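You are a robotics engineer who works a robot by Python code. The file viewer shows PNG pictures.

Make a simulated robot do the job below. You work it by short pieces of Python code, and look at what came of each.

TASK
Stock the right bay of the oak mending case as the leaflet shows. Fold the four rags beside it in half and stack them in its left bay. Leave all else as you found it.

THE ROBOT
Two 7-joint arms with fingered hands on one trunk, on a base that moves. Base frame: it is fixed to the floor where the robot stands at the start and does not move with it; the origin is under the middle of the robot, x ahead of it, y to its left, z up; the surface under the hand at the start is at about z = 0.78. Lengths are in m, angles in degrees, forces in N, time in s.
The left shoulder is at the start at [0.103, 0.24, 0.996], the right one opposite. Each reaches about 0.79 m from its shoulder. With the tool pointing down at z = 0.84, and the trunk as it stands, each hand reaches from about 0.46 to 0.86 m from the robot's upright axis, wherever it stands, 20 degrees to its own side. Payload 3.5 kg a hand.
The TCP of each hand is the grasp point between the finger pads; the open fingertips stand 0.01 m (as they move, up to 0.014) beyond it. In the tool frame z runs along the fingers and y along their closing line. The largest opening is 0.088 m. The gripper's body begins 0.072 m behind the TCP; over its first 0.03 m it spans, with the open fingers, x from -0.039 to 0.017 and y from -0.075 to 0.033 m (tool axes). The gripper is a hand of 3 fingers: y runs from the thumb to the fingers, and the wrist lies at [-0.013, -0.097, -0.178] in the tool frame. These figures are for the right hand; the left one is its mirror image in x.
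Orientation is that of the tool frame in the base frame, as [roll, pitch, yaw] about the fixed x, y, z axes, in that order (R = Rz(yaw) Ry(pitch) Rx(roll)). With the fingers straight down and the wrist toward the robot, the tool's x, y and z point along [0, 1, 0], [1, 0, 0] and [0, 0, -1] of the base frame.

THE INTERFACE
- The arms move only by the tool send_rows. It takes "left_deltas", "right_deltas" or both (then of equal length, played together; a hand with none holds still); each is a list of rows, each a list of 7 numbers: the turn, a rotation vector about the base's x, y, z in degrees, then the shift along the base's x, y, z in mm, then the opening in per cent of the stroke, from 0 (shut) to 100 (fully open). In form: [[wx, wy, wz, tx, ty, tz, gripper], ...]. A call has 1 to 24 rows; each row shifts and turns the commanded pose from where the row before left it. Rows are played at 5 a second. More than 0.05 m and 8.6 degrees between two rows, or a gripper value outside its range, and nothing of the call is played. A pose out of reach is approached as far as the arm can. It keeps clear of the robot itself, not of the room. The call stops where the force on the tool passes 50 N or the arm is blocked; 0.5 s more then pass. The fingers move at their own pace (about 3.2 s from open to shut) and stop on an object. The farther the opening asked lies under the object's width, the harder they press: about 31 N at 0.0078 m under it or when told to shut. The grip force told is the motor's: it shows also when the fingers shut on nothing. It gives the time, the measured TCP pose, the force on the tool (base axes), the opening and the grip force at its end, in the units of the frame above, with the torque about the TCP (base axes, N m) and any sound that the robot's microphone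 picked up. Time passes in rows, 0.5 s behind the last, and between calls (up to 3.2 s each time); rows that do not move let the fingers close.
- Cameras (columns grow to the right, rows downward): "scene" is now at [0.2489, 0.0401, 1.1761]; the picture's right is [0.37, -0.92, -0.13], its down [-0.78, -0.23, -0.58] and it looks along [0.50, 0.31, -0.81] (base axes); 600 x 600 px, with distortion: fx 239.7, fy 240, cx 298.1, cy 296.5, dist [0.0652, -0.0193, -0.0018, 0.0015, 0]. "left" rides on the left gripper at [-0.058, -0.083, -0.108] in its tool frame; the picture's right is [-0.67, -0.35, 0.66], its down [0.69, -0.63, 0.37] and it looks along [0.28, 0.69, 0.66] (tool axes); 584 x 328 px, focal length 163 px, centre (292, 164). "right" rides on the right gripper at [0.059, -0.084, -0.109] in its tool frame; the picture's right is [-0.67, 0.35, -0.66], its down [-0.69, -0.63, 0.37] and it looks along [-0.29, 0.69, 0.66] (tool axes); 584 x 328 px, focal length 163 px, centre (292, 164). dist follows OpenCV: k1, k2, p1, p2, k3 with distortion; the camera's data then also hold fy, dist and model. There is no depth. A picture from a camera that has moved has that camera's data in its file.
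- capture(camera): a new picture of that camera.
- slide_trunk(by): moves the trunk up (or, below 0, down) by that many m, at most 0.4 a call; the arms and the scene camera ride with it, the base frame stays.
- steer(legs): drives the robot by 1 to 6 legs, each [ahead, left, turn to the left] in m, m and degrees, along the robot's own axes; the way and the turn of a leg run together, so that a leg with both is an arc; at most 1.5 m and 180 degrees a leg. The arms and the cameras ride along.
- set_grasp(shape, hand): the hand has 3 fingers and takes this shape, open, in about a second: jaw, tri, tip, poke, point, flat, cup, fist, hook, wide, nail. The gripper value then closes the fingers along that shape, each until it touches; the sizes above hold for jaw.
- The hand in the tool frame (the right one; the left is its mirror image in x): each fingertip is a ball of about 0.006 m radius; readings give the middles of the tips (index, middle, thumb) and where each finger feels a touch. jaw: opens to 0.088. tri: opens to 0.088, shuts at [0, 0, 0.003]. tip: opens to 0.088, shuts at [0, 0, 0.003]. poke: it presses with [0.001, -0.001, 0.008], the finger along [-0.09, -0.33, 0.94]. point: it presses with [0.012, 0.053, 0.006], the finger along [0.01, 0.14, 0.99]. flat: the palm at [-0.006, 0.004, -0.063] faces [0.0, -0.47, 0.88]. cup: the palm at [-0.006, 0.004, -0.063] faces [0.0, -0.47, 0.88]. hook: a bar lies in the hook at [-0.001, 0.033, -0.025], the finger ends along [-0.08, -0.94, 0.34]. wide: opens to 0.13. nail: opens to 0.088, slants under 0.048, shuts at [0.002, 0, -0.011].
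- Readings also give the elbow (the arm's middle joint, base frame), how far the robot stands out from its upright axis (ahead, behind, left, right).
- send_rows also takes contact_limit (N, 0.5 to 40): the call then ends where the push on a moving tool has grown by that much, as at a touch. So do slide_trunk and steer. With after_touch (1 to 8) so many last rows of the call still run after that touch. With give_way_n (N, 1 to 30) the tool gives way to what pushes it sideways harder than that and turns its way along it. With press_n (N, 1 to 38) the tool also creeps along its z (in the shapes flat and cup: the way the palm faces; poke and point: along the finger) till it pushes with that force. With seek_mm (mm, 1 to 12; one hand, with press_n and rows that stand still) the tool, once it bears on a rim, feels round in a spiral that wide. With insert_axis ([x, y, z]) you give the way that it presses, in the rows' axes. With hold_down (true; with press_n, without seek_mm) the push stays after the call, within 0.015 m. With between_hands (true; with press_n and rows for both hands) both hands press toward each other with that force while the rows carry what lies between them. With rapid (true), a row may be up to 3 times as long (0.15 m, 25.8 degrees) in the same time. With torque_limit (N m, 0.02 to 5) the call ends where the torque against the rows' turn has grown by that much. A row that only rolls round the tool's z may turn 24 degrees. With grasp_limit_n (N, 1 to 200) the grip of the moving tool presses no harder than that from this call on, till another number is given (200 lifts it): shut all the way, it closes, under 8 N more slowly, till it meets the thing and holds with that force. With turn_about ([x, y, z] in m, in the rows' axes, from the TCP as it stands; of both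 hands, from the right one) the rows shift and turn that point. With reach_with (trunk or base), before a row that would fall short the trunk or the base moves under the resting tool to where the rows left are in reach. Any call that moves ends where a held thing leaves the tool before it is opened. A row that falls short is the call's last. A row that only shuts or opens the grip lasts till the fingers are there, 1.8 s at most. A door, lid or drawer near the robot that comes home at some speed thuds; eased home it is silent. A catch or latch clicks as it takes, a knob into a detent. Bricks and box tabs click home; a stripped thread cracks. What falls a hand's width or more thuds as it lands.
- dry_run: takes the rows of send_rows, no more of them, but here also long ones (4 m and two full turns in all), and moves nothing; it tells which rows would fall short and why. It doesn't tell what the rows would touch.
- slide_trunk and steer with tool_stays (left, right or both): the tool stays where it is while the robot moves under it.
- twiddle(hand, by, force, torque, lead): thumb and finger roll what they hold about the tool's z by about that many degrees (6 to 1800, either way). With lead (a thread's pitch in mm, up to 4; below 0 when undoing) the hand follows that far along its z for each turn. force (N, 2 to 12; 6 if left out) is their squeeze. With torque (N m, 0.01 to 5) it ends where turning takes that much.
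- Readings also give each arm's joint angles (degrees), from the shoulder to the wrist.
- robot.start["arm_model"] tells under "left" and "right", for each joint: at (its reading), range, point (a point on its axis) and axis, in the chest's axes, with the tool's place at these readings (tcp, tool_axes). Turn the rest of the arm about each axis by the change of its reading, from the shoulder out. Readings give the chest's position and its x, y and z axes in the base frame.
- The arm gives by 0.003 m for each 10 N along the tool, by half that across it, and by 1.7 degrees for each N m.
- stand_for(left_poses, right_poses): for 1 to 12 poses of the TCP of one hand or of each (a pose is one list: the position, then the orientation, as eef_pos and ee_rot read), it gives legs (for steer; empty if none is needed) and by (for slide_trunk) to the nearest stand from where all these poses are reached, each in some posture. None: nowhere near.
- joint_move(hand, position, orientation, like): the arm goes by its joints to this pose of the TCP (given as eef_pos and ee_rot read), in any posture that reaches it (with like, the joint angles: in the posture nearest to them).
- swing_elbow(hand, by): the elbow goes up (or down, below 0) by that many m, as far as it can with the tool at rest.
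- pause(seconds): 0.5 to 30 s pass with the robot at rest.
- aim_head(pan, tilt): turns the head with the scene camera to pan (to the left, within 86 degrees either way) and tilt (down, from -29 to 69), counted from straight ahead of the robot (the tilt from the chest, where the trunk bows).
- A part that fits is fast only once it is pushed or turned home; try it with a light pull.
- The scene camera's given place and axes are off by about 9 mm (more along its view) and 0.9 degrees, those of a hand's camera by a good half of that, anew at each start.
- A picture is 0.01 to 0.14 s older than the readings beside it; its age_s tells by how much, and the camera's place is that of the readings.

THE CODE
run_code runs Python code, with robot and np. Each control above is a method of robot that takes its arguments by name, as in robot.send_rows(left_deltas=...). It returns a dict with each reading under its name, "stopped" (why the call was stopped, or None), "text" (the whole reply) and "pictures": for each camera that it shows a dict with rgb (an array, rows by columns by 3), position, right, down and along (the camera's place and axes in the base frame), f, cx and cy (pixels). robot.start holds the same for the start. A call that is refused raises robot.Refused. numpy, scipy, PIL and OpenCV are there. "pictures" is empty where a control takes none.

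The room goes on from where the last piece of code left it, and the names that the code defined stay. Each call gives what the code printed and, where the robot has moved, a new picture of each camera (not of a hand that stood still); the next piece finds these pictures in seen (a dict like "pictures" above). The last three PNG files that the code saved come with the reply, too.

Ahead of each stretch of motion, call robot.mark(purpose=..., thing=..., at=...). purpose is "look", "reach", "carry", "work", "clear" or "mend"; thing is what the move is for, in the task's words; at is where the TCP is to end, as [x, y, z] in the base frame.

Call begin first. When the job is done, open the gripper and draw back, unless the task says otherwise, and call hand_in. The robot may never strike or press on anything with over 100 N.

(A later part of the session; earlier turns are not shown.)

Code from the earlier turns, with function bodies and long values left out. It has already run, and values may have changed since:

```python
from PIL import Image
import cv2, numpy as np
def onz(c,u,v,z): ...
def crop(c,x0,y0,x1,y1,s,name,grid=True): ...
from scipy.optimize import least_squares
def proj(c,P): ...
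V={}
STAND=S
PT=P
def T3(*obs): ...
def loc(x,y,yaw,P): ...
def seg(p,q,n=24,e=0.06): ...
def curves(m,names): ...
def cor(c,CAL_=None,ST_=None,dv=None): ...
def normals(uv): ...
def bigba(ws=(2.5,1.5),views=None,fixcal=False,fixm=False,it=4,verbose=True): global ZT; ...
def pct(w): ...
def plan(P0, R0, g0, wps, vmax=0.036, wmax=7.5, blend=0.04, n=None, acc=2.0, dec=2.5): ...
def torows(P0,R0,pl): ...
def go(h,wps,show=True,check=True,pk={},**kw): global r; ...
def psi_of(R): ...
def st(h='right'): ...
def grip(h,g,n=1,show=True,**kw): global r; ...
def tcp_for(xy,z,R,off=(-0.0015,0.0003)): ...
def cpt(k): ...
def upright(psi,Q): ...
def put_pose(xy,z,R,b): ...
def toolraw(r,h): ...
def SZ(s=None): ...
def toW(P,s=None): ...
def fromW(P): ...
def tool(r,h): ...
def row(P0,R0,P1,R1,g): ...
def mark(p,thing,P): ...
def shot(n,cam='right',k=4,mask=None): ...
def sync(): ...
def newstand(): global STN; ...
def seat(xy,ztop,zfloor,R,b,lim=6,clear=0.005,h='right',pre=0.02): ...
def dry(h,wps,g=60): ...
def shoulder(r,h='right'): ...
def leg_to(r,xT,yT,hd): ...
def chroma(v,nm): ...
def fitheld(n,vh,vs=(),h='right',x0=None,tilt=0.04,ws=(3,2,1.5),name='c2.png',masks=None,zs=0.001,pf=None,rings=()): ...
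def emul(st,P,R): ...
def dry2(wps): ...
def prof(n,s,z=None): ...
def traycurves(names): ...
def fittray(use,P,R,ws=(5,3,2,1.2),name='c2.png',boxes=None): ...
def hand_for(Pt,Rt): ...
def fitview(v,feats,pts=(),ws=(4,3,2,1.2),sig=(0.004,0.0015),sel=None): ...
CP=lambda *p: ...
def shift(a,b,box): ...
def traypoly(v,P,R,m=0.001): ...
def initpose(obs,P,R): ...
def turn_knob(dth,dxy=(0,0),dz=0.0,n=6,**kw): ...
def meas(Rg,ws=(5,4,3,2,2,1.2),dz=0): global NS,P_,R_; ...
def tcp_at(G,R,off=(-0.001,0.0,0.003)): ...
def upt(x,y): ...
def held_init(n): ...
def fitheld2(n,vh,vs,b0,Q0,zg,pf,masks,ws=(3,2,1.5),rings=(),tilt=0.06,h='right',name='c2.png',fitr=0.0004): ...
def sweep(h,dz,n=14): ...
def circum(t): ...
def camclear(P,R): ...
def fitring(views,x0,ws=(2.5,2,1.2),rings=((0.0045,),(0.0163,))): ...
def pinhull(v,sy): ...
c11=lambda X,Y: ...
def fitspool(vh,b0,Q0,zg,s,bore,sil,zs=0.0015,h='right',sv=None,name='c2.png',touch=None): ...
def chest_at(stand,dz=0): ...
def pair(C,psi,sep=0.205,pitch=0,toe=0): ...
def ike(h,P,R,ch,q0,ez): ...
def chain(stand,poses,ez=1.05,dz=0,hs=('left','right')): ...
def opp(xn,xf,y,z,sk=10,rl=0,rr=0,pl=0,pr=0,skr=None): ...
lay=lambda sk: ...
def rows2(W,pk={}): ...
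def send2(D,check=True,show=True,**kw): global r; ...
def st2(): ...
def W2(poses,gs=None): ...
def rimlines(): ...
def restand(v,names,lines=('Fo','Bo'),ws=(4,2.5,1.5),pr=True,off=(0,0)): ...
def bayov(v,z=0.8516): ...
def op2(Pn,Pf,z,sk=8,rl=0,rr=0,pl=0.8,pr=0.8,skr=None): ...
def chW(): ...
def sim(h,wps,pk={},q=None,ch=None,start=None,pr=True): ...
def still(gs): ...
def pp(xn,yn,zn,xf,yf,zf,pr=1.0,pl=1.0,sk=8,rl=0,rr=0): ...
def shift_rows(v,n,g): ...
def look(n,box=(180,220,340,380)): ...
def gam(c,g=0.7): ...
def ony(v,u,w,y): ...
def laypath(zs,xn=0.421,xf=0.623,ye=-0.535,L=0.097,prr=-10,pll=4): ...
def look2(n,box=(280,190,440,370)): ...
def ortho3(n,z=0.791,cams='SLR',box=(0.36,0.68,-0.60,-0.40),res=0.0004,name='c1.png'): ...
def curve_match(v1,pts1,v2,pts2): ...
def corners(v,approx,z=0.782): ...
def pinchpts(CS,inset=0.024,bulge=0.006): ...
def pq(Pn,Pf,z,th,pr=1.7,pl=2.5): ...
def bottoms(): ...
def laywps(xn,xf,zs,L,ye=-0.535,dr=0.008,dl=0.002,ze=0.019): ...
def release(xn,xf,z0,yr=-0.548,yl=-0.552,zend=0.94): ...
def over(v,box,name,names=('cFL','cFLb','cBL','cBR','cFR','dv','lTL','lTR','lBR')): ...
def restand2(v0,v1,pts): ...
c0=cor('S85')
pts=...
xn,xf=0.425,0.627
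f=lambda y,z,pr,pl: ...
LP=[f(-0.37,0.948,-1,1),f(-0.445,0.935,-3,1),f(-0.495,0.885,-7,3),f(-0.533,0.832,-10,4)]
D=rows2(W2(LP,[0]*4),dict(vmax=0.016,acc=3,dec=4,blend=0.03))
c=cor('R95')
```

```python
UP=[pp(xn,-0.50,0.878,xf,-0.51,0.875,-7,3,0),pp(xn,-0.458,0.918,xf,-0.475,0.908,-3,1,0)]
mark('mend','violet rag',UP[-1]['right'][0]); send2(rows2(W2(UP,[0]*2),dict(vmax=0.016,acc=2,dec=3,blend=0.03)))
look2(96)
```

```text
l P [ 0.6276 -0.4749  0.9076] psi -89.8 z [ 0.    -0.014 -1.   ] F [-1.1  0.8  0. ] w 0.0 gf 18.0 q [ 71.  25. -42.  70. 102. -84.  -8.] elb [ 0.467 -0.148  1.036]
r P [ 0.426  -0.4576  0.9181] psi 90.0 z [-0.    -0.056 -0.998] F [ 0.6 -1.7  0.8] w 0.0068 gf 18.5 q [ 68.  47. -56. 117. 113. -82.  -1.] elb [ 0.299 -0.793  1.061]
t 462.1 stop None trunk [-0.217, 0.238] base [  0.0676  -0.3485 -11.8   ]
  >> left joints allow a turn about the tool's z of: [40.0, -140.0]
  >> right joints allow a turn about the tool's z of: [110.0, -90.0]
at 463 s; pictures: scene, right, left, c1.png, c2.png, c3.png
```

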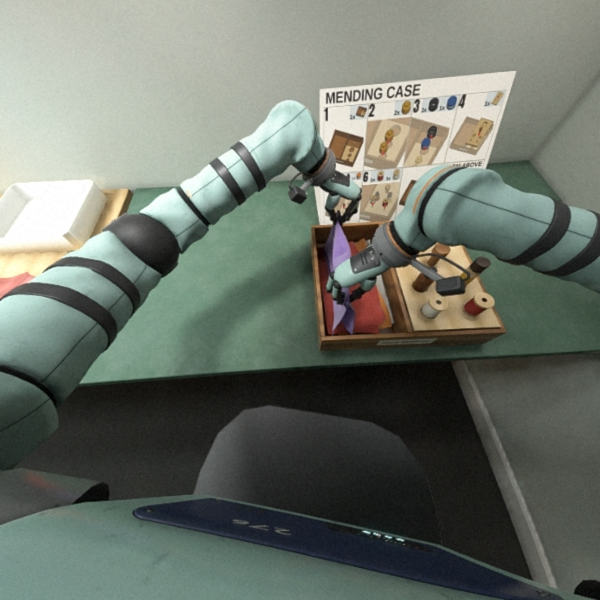

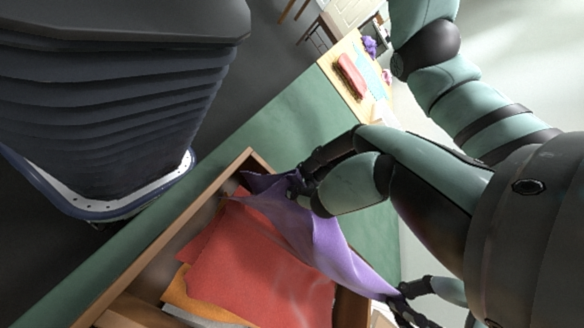

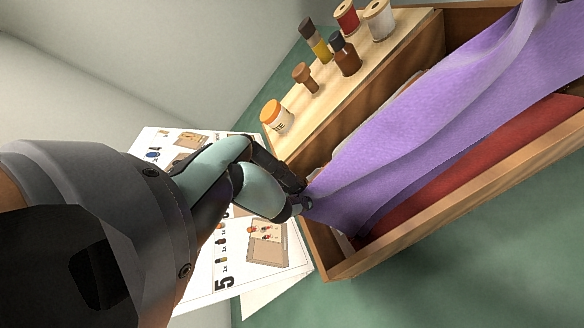

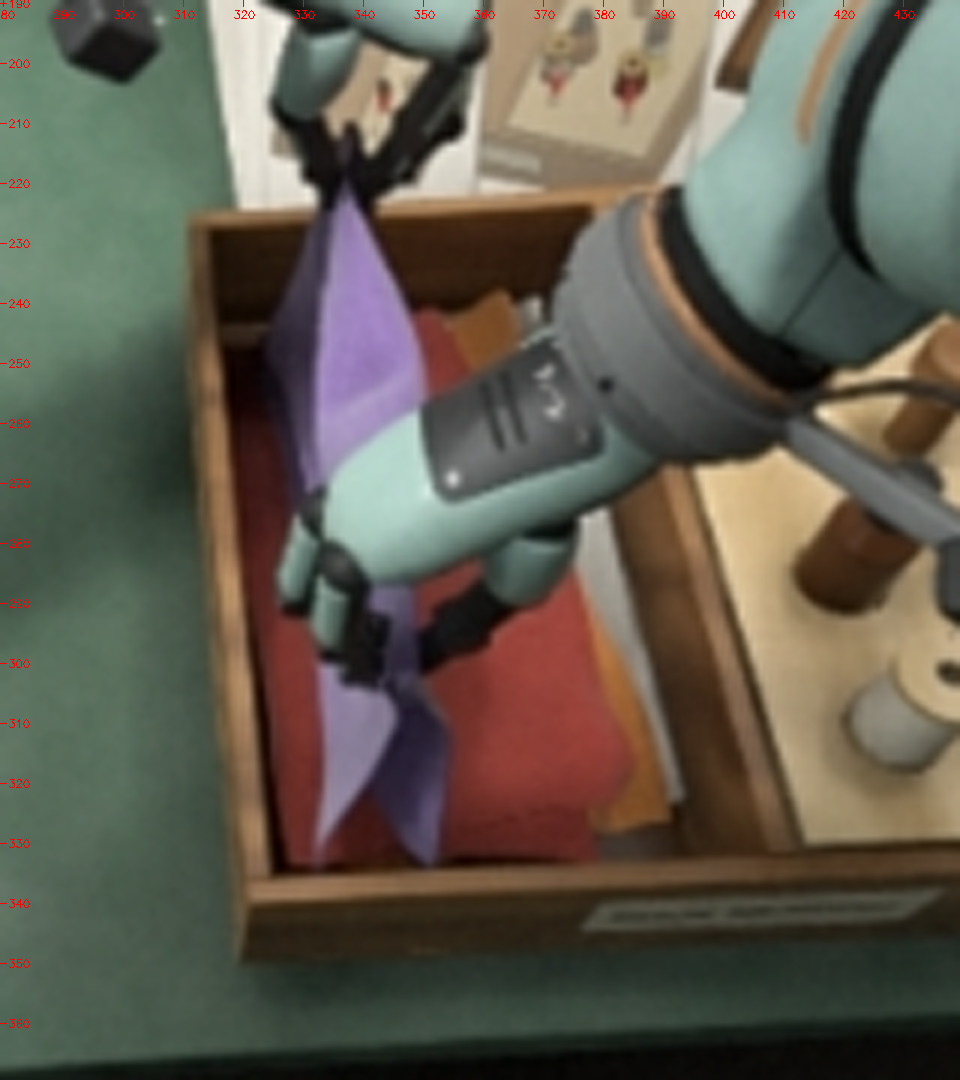

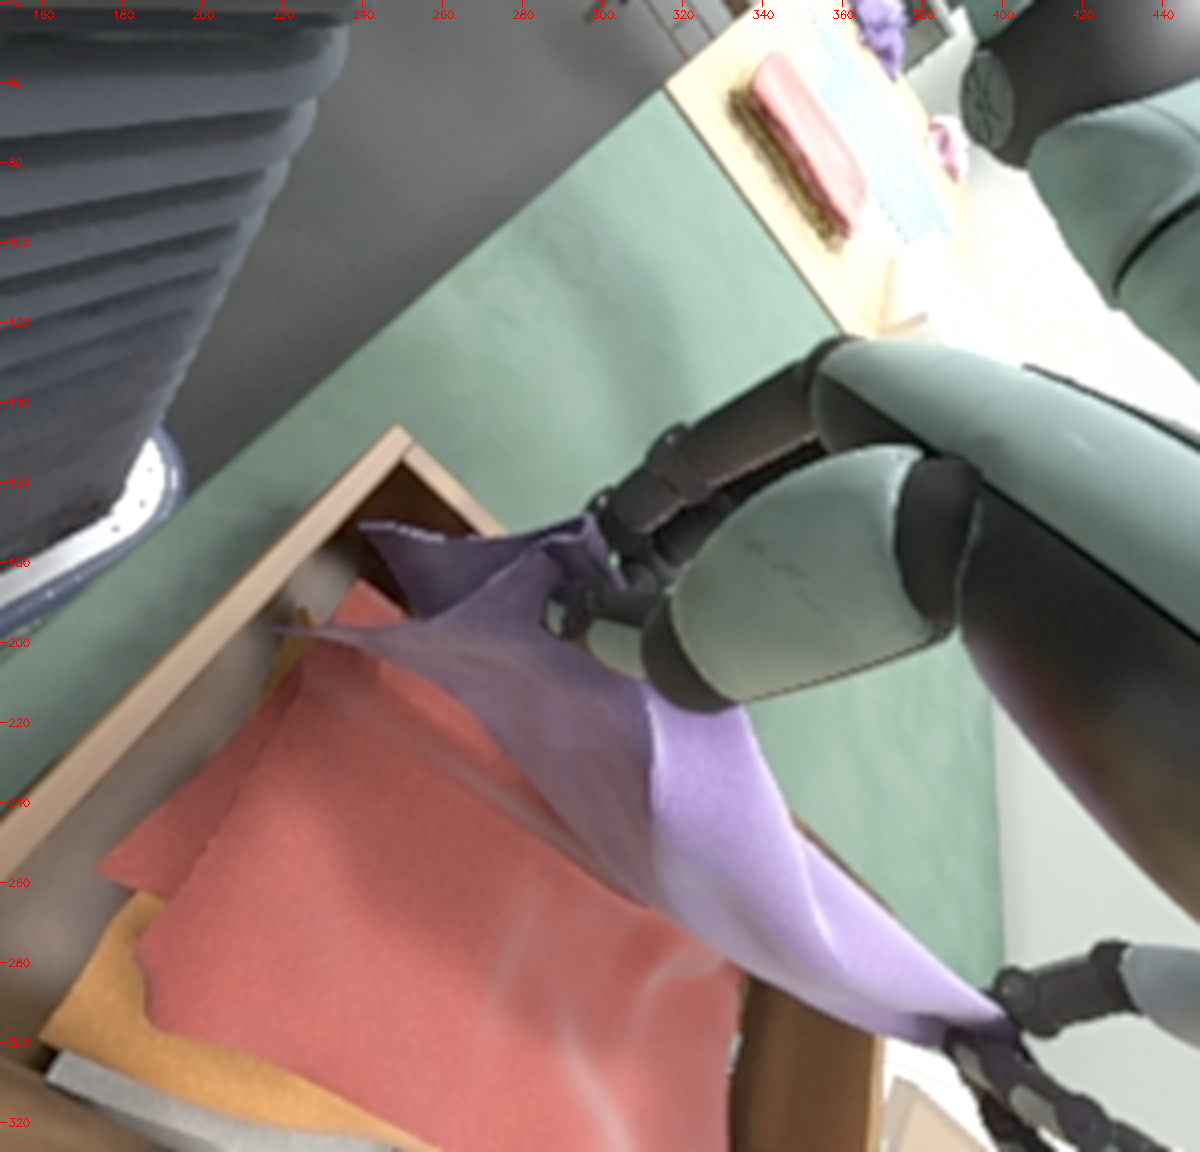

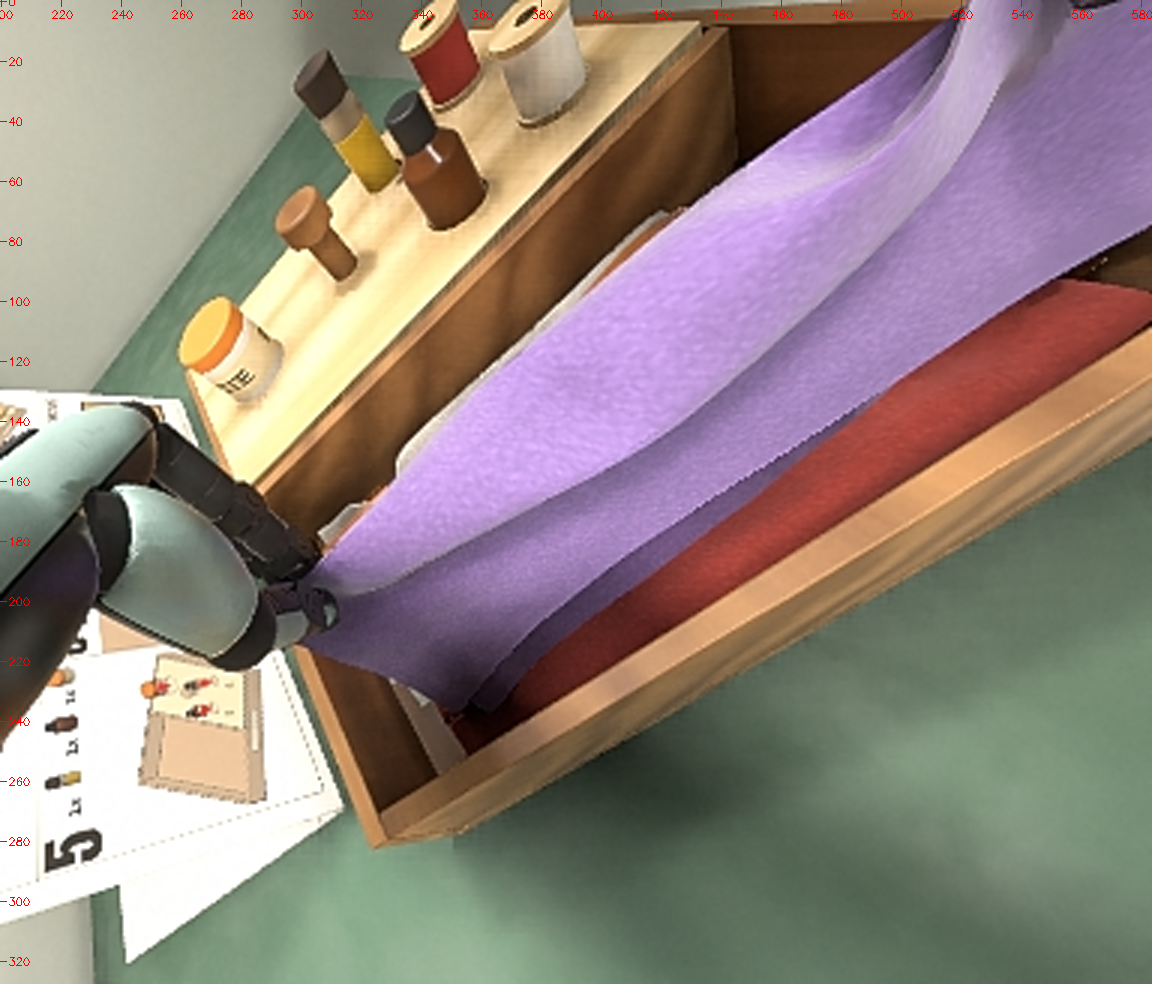

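```python
print('left half',T3(('S96',(332,334)),('R96',(239,171))))
print('right half',T3(('S96',(351,334.5)),('R96',(217.5,197))))
print('far',T3(('S96',(323,247)),('L96',(360,237))))
c=cor('R96');print([onz(c,*u,0.812).round(3) for u in [(245,205),(265,218),(290,245),(313,266)]])
c=cor('L96');print([onz(c,*u,0.812).round(3) for u in [(380,210),(430,182),(480,140),(550,95),(584,75)]])
```

```text
left half (array([ 0.3887, -0.4317,  0.8343]), np.float64(1.3))
right half (array([ 0.3891, -0.4712,  0.8259]), np.float64(0.4))
far (array([ 0.6269, -0.4378,  0.8231]), np.float64(1.7))
[array([ 0.425, -0.453,  0.812]), array([ 0.461, -0.45 ,  0.812]), array([ 0.519, -0.458,  0.812]), array([ 0.575, -0.462,  0.812])]
[array([ 0.591, -0.45 ,  0.812]), array([ 0.533, -0.443,  0.812]), array([ 0.476, -0.448,  0.812]), array([ 0.421, -0.444,  0.812]), array([ 0.4  , -0.442,  0.812])]
at 463 s; pictures: none, as the robot has not moved
```

```python
LP=[pp(xn+0.003,-0.451,0.900,xf+0.002,-0.472,0.899,-3,1,0),pp(xn+0.003,-0.492,0.869,xf+0.002,-0.507,0.869,-6,3,0),pp(xn+0.003,-0.527,0.826,xf+0.002,-0.539,0.830,-10,4,0)]
mark('mend','violet rag',LP[-1]['right'][0]); send2(rows2(W2(LP,[0]*3),dict(vmax=0.013,acc=2,dec=3,blend=0.012)))
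look2(97)
```

```text
l P [ 0.6298 -0.539   0.8301] psi -90.0 z [ 0.002 -0.073 -0.997] F [0.3 0.1 0.2] w 0.0 gf 18.5 q [ 71.  11. -42.  48.  95. -71. -26.] elb [ 0.445 -0.216  1.014]
r P [ 0.4276 -0.5277  0.8263] psi 90.0 z [ 0.004 -0.17  -0.985] F [-0.2  0.1  1.3] w 0.0065 gf 18.2 q [ 58.  51. -59. 113. 106. -80. -13.] elb [ 0.257 -0.816  1.029]
t 465.9 stop None trunk [-0.217, 0.238] base [  0.0676  -0.3485 -11.8   ]
  >> left joints allow a turn about the tool's z of: [10.0, -120.0]
  >> right joints allow a turn about the tool's z of: [140.0, -230.0]
at 466 s; pictures: scene, right, left, c1.png, c2.png, c3.png
```

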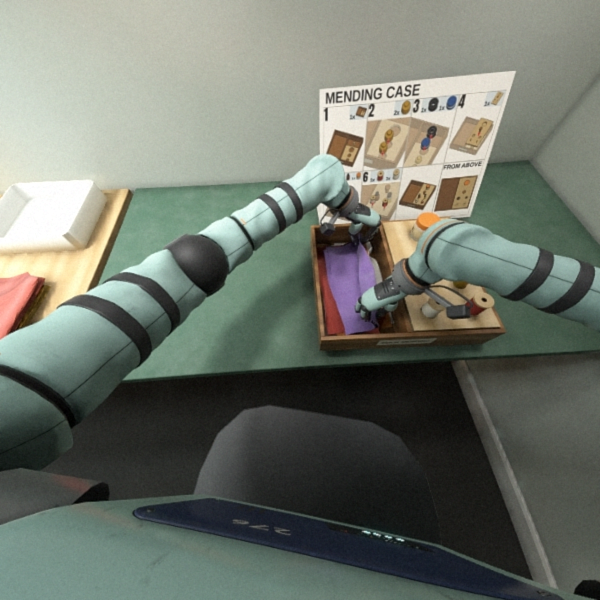

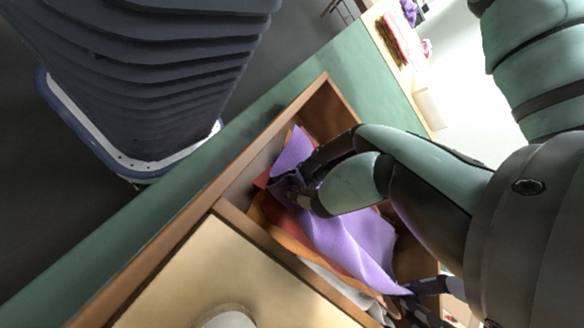

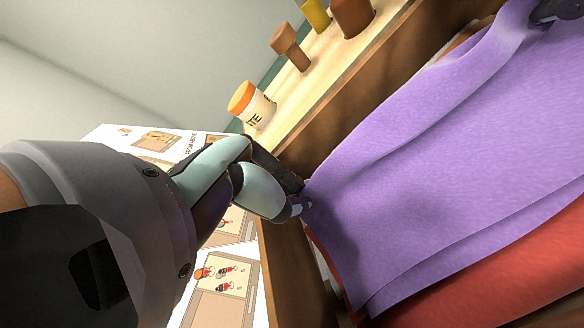

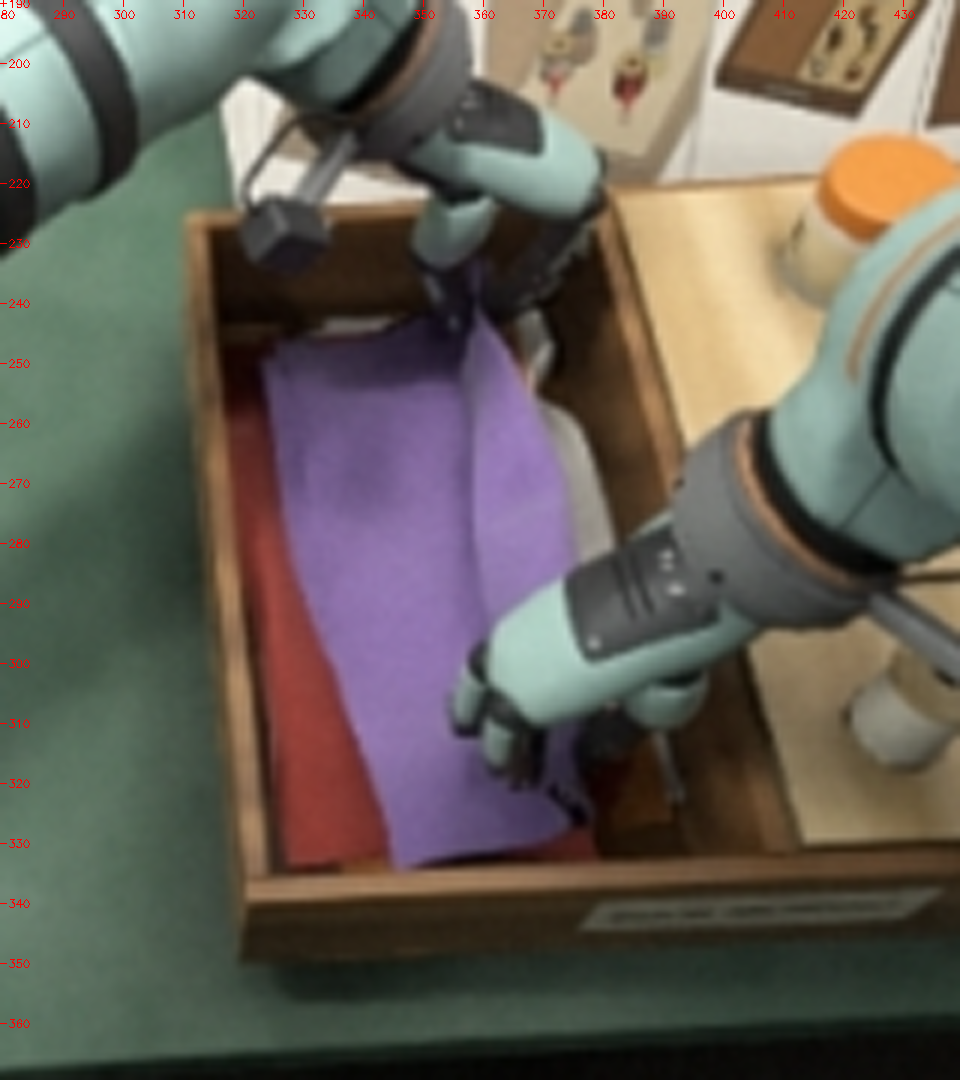

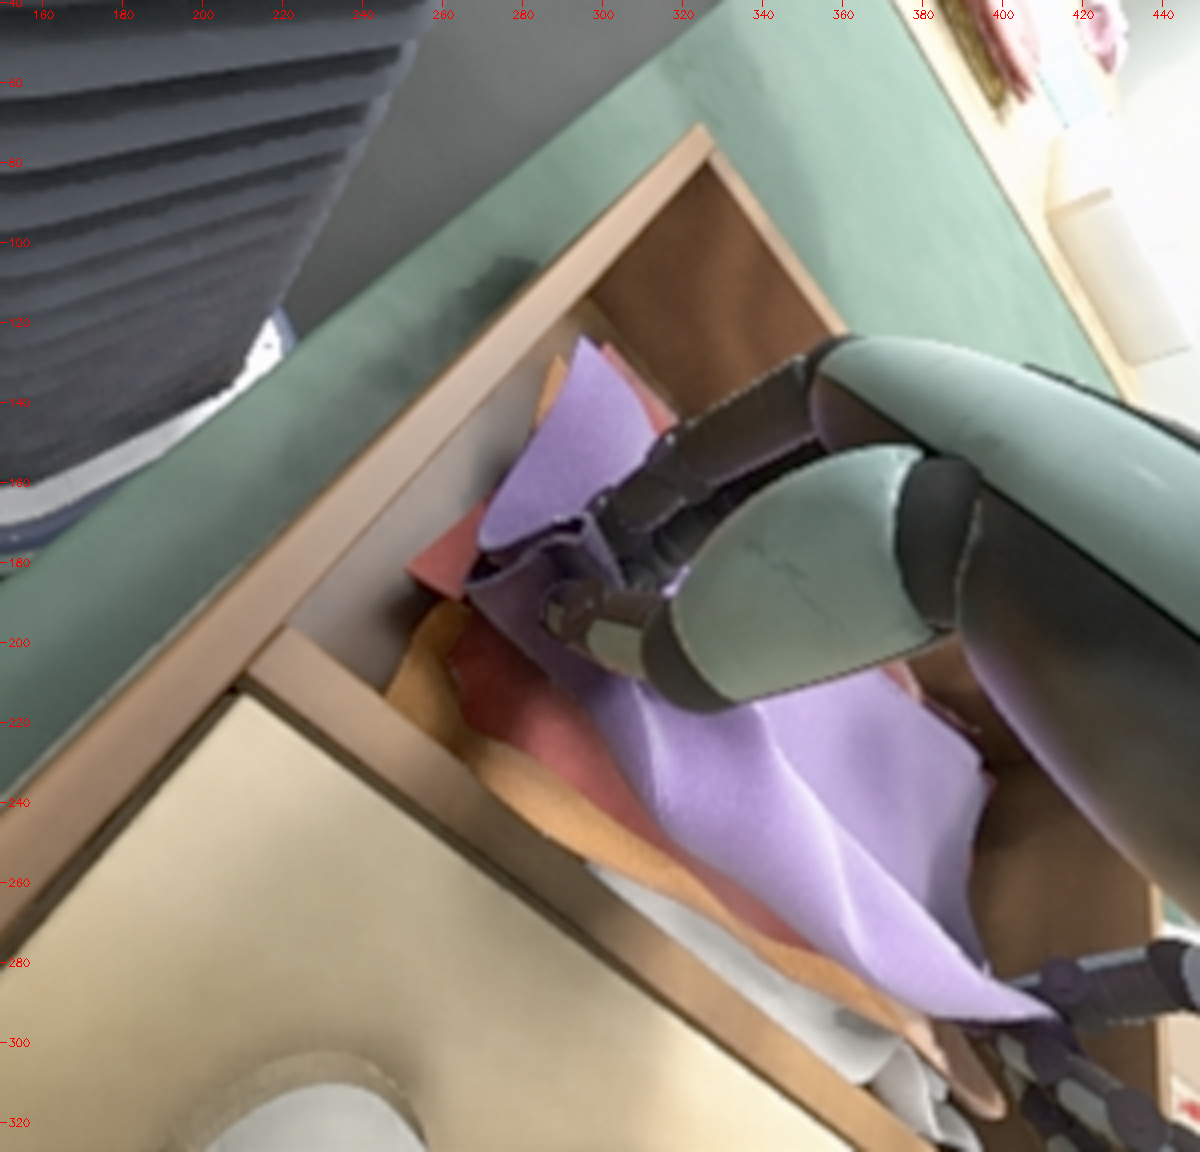

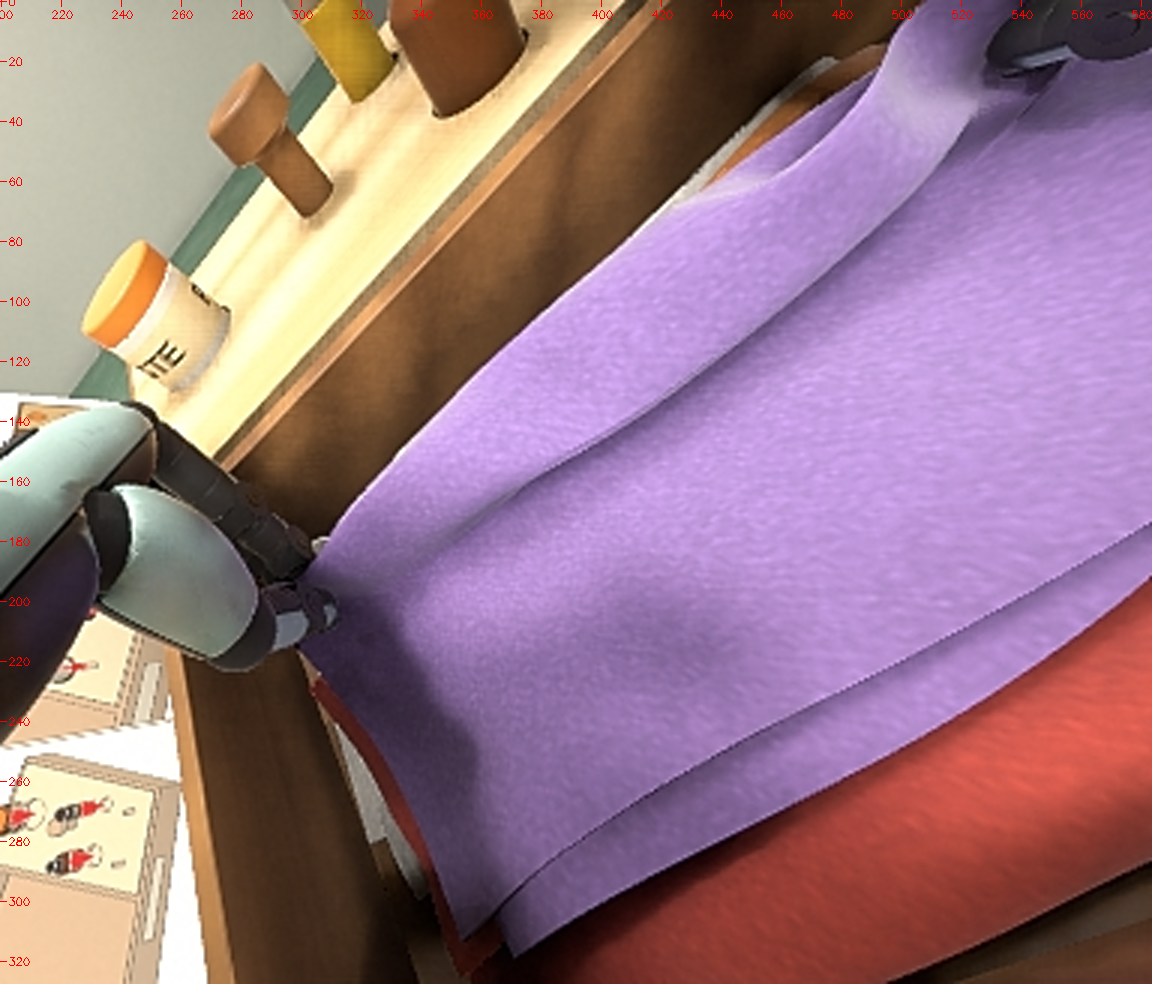

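```python
print('top near',T3(('S97',(346,334.5)),('R97',(294.5,123))))
shot('S98','scene',12);shot('R98','right',12)
crop(gam(V['S98']),330,300,400,345,14,'c1.png');crop(gam(V['R98']),245,110,335,215,10,'c2.png')
ortho3(97,0.81,'SLR',(0.36,0.68,-0.60,-0.40),0.0005,'c3.png')
```

```text
top near (array([ 0.3913, -0.4625,  0.8202]), np.float64(0.5))
at 466 s; pictures: c1.png, c2.png, c3.png
```

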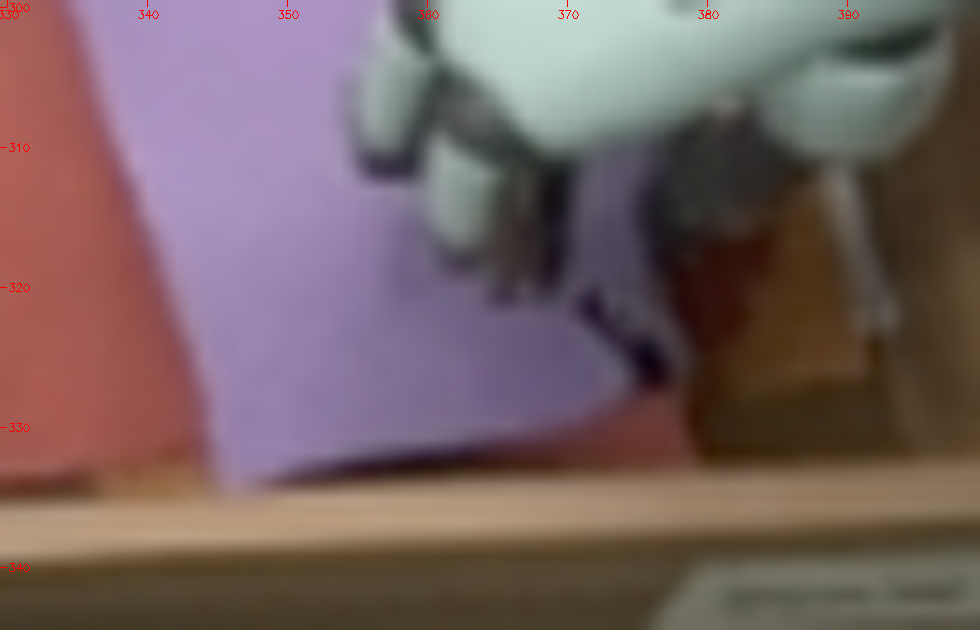

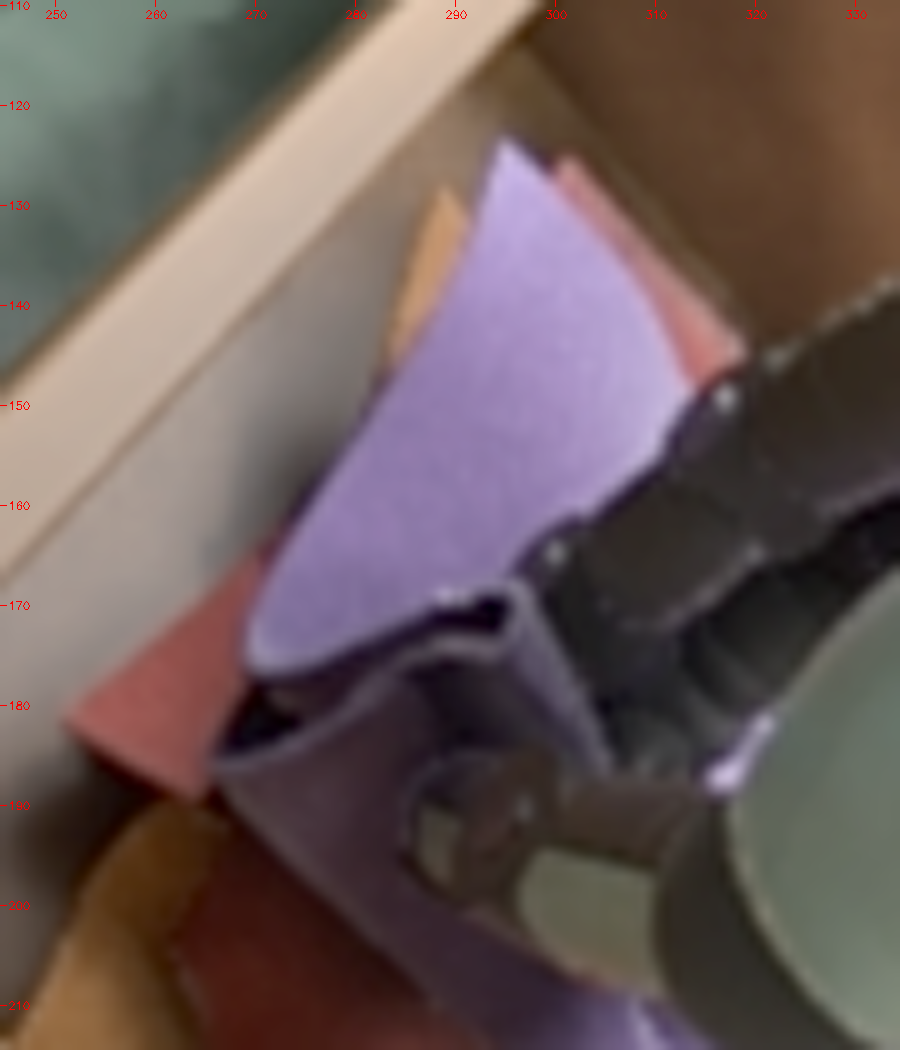

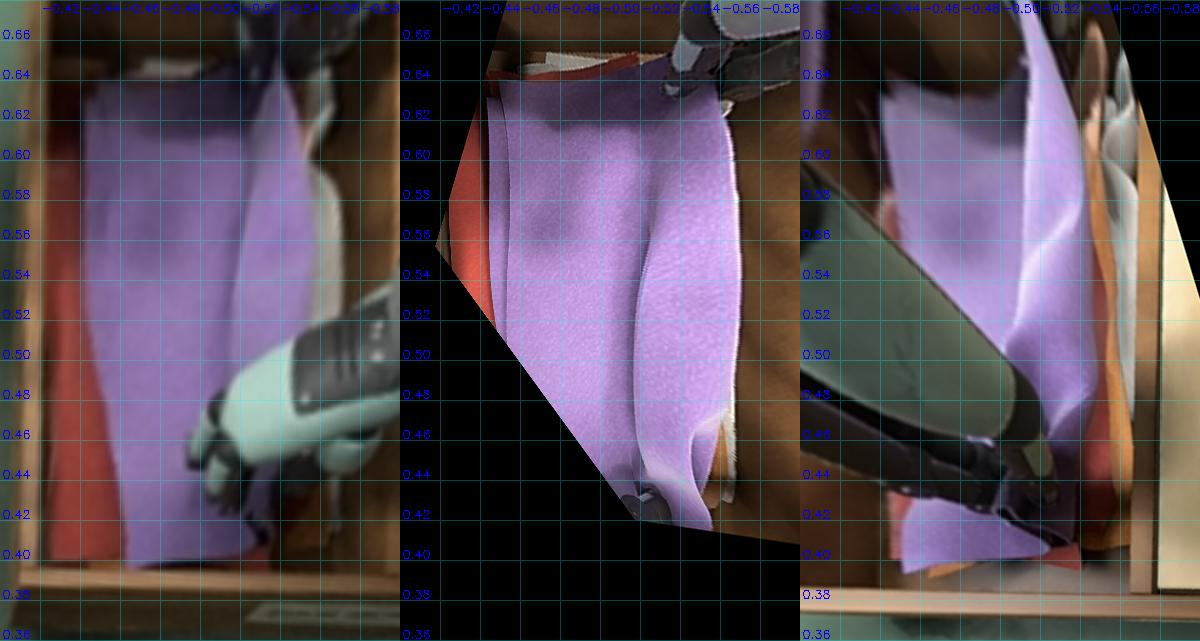

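```python
mark('clear','violet rag',np.array([0.428,-0.52,0.94]))
release(0.428,0.629,0.827,yr=-0.542,yl=-0.553)
look2(99)
```

```text
l P [ 0.6282 -0.5199  0.9399] psi -89.8 z [-0.002 -0.054 -0.999] F [-1.5 -1.3 -1. ] w 0.0422 gf 0.0 q [ 77.  20. -41.  63. 102. -84.  -8.] elb [ 0.469 -0.186  1.056]
r P [ 0.4286 -0.5199  0.9404] psi 90.2 z [ 0.002 -0.11  -0.994] F [ 0.4 -0.3  0.4] w 0.0431 gf 0.1 q [ 69.  57. -53. 118. 123. -86.  -6.] elb [ 0.273 -0.827  1.091]
t 469.8 stop None trunk [-0.217, 0.238] base [  0.0676  -0.3484 -11.8   ]
  >> left joints allow a turn about the tool's z of: [30.0, -140.0]
  >> right joints allow a turn about the tool's z of: [120.0, -70.0]
at 470 s; pictures: scene, right, left, c1.png, c2.png, c3.png
```

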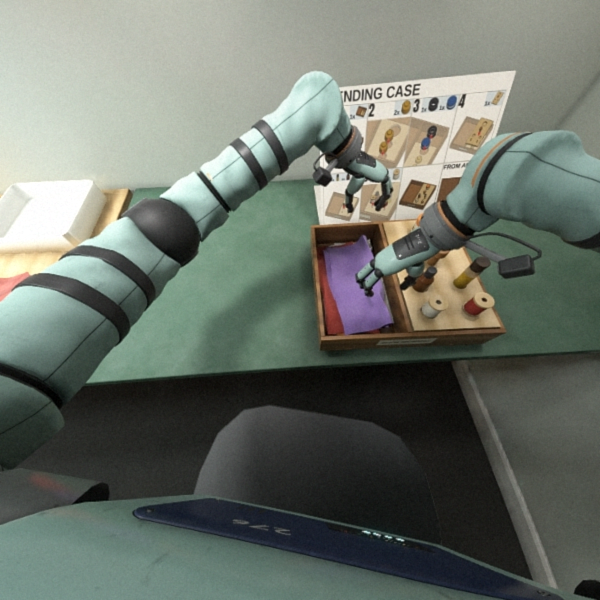

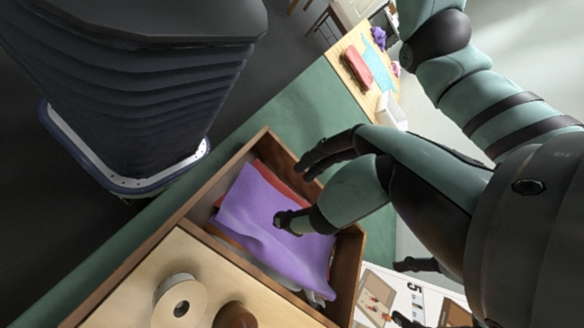

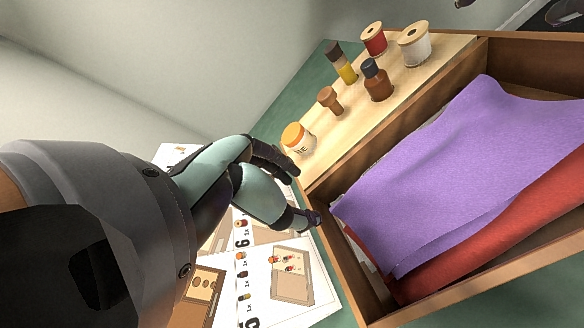

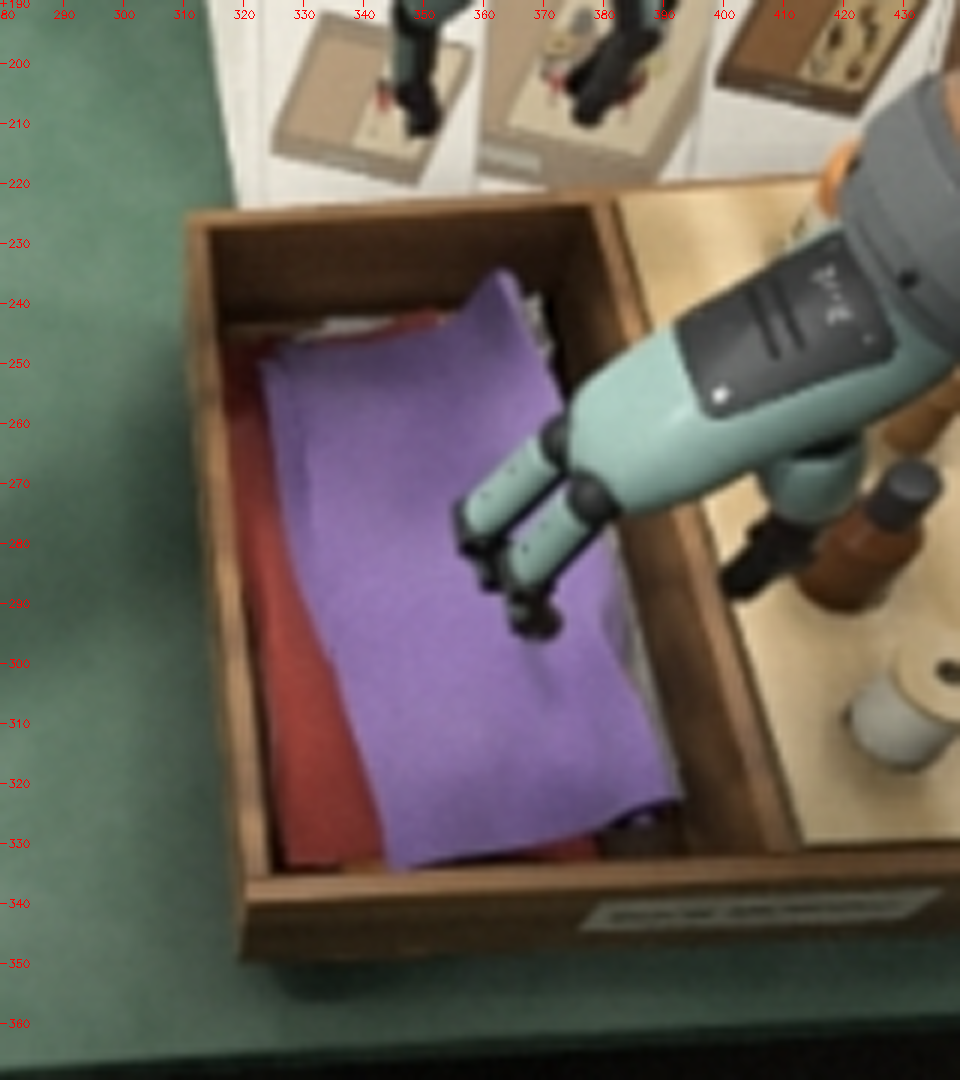

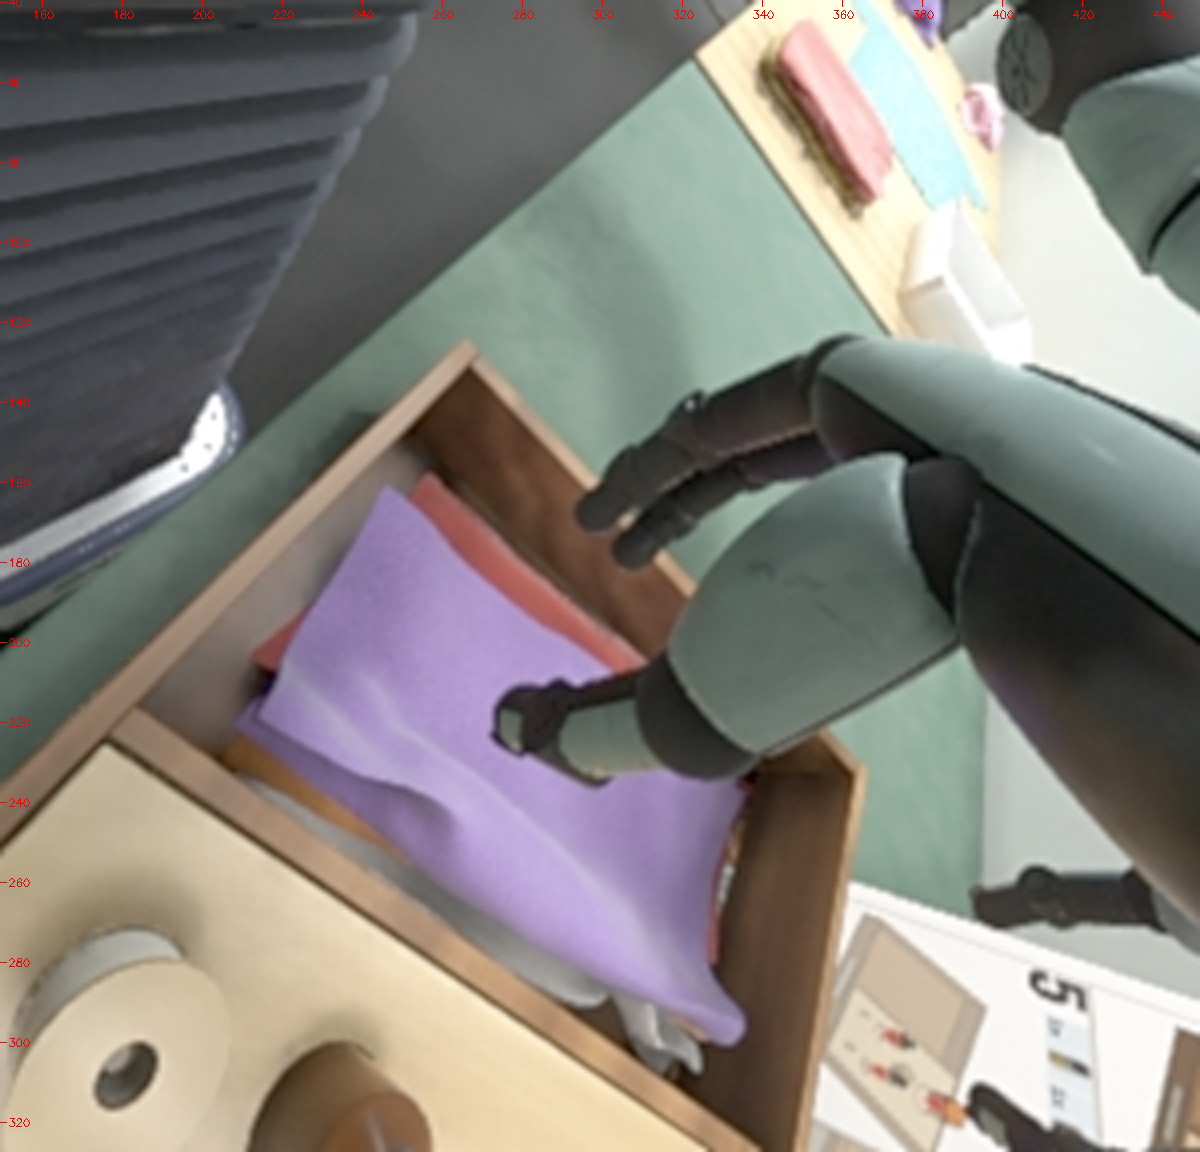

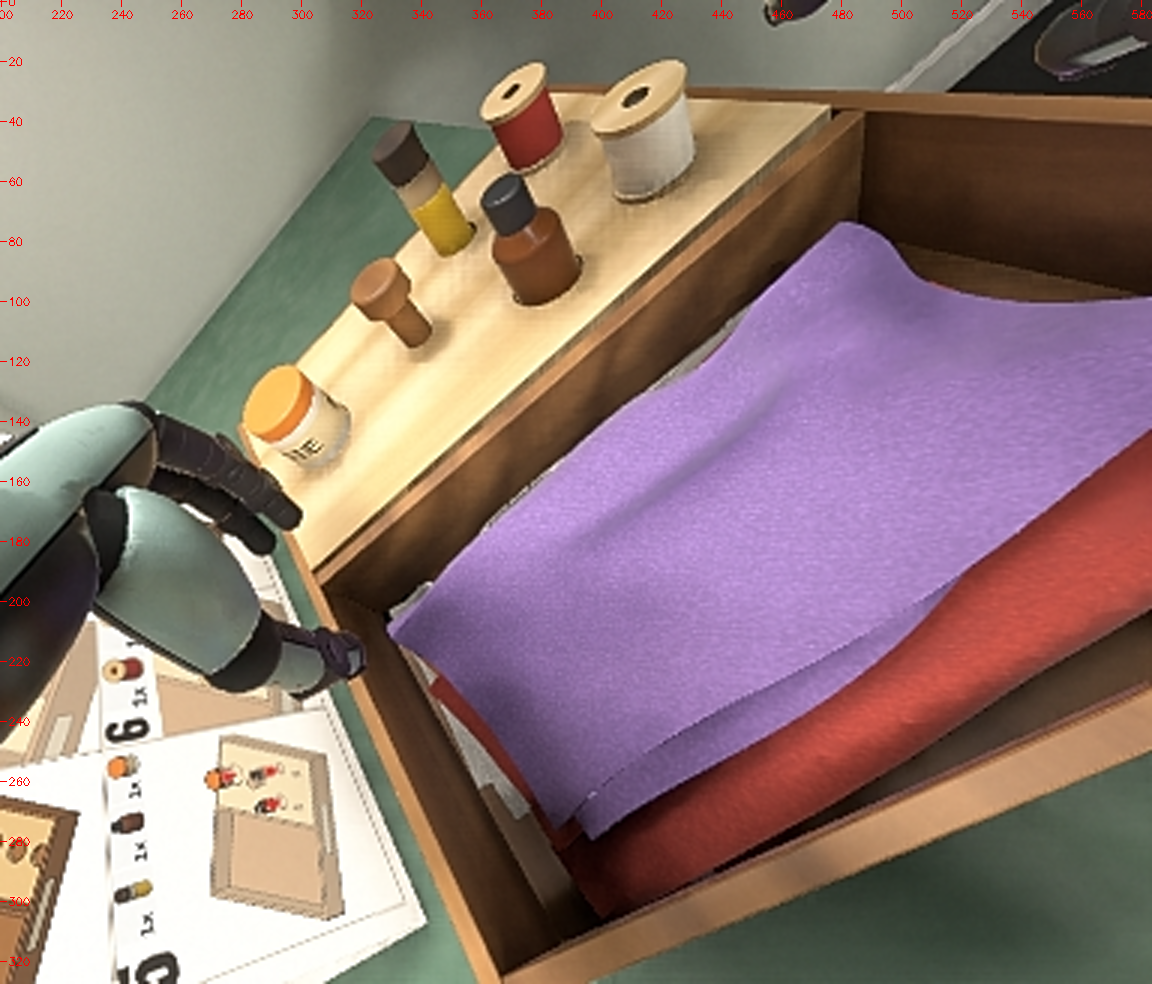

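```python
print('far fold',T3(('S99',(363,235)),('L99',(329,209)),('R99',(334,298))))
print('near fold',T3(('S99',(393,322.5)),('R99',(214.5,219.5))))
print('near top corner',T3(('S99',(345,334.5)),('R99',(246.5,161))))
print('far corners',T3(('S99',(323,250)),('L99',(396.5,279))),T3(('S99',(326,247)),('L99',(385,275))))
ortho3(99,0.812,'SLR',(0.36,0.68,-0.60,-0.40),0.0005)
print(robot.start['left_eef_pos'],robot.start['right_eef_pos'],robot.start['left_ee_rot'],robot.start['right_ee_rot'])
```

```text
far fold (array([ 0.6517, -0.5471,  0.8283]), np.float64(0.8))
near fold (array([ 0.4068, -0.5578,  0.8356]), np.float64(0.9))
near top corner (array([ 0.3926, -0.4606,  0.8186]), np.float64(0.1))
far corners (array([ 0.6313, -0.4419,  0.8067]), np.float64(0.1)) (array([ 0.6398, -0.4502,  0.8077]), np.float64(0.3))
[0.4126, 0.3797, 0.8961] [0.4659, 0.0317, 0.9768] [-179.9, 0.1, 90.0] [-179.9, 0.0, 90.0]
at 470 s; pictures: c1.png
```

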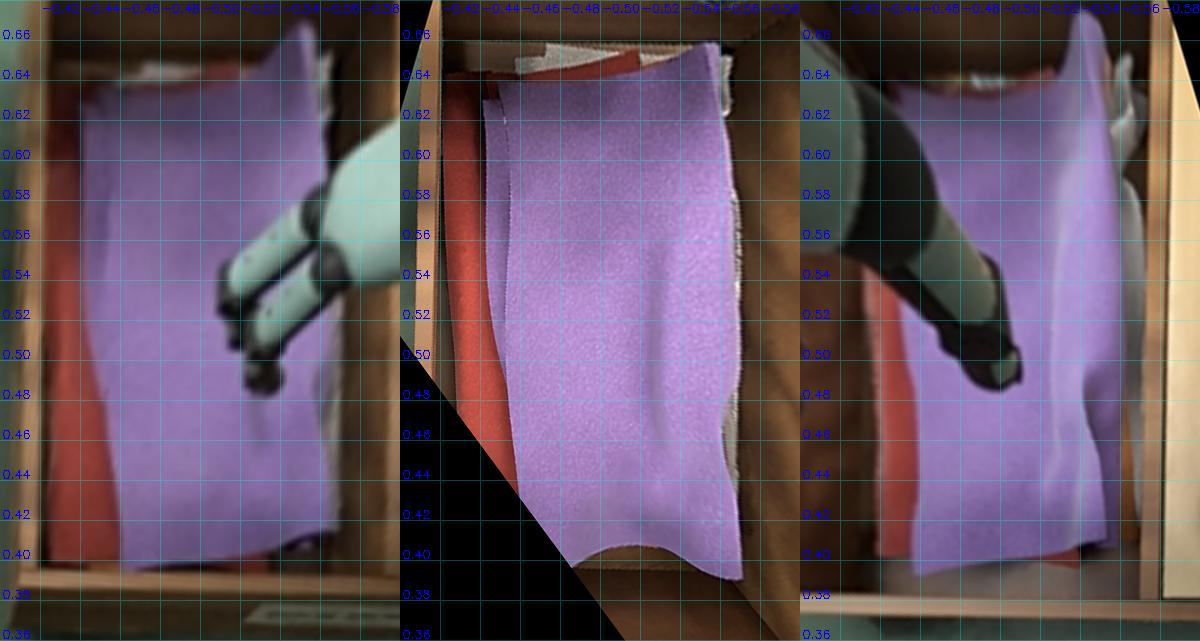

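```python
shot('S100','scene',24);shot('R100','right',16);shot('L100','left',12)
def zoom(v,box,s,name,g=0.5):
    a=V[v]['rgb'][box[1]:box[3],box[0]:box[2]].astype(float)/255
    a=(np.clip(a,0,1)**g*255).astype(np.uint8)
    Image.fromarray(a).resize((a.shape[1]*s,a.shape[0]*s),Image.LANCZOS).save(name)
zoom('S100',(335,315,400,340),18,'c1.png');zoom('R100',(200,150,270,235),12,'c2.png',0.8);zoom('L100',(460,60,584,230),6,'c3.png',0.8)
print(V['S100']['rgb'][330:336,346:372:2].astype(int).reshape(6,-1,3).tolist())
for k in('S100','R100','L100'): print(k,np.round(cor(k)['position'],3))
```

```text
[[[108, 86, 133], [108, 87, 134], [108, 87, 134], [103, 83, 128], [103, 84, 126], [100, 82, 122], [98, 80, 118], [99, 81, 119], [100, 82, 120], [103, 83, 121], [106, 85, 120], [100, 76, 106], [85, 56, 81]], [[108, 86, 132], [106, 86, 133], [109, 88, 134], [107, 87, 131], [102, 84, 123], [99, 82, 118], [96, 79, 112], [94, 79, 110], [91, 74, 103], [81, 62, 88], [68, 45, 66], [66, 38, 54], [65, 32, 41]], [[107, 86, 130], [108, 88, 134], [108, 88, 130], [104, 86, 123], [95, 79, 110], [77, 63, 89], [62, 49, 69], [46, 34, 50], [37, 22, 36], [38, 20, 31], [37, 15, 20], [48, 20, 21], [57, 25, 22]], [[106, 84, 122], [106, 85, 123], [100, 81, 112], [73, 54, 78], [53, 37, 52], [33, 18, 27], [27, 13, 16], [24, 10, 10], [27, 11, 8], [33, 14, 9], [37, 16, 8], [43, 19, 9], [52, 25, 13]], [[111, 86, 109], [98, 74, 93], [72, 48, 59], [58, 36, 38], [57, 36, 31], [58, 38, 28], [66, 46, 33], [73, 52, 36], [82, 60, 43], [86, 63, 46], [89, 66, 47], [90, 65, 46], [93, 67, 47]], [[120, 90, 90], [117, 87, 82], [121, 93, 79], [125, 97, 78], [125, 97, 75], [125, 96, 72], [123, 94, 69], [123, 94, 68], [124, 95, 69], [124, 95, 70], [123, 94, 69], [121, 92, 67], [120, 91, 66]]]
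S100 [ 0.224 -0.367  1.301]
R100 [ 0.368 -0.594  1.053]
L100 [ 0.568 -0.424  1.054]
at 470 s; pictures: c1.png, c2.png, c3.png
```

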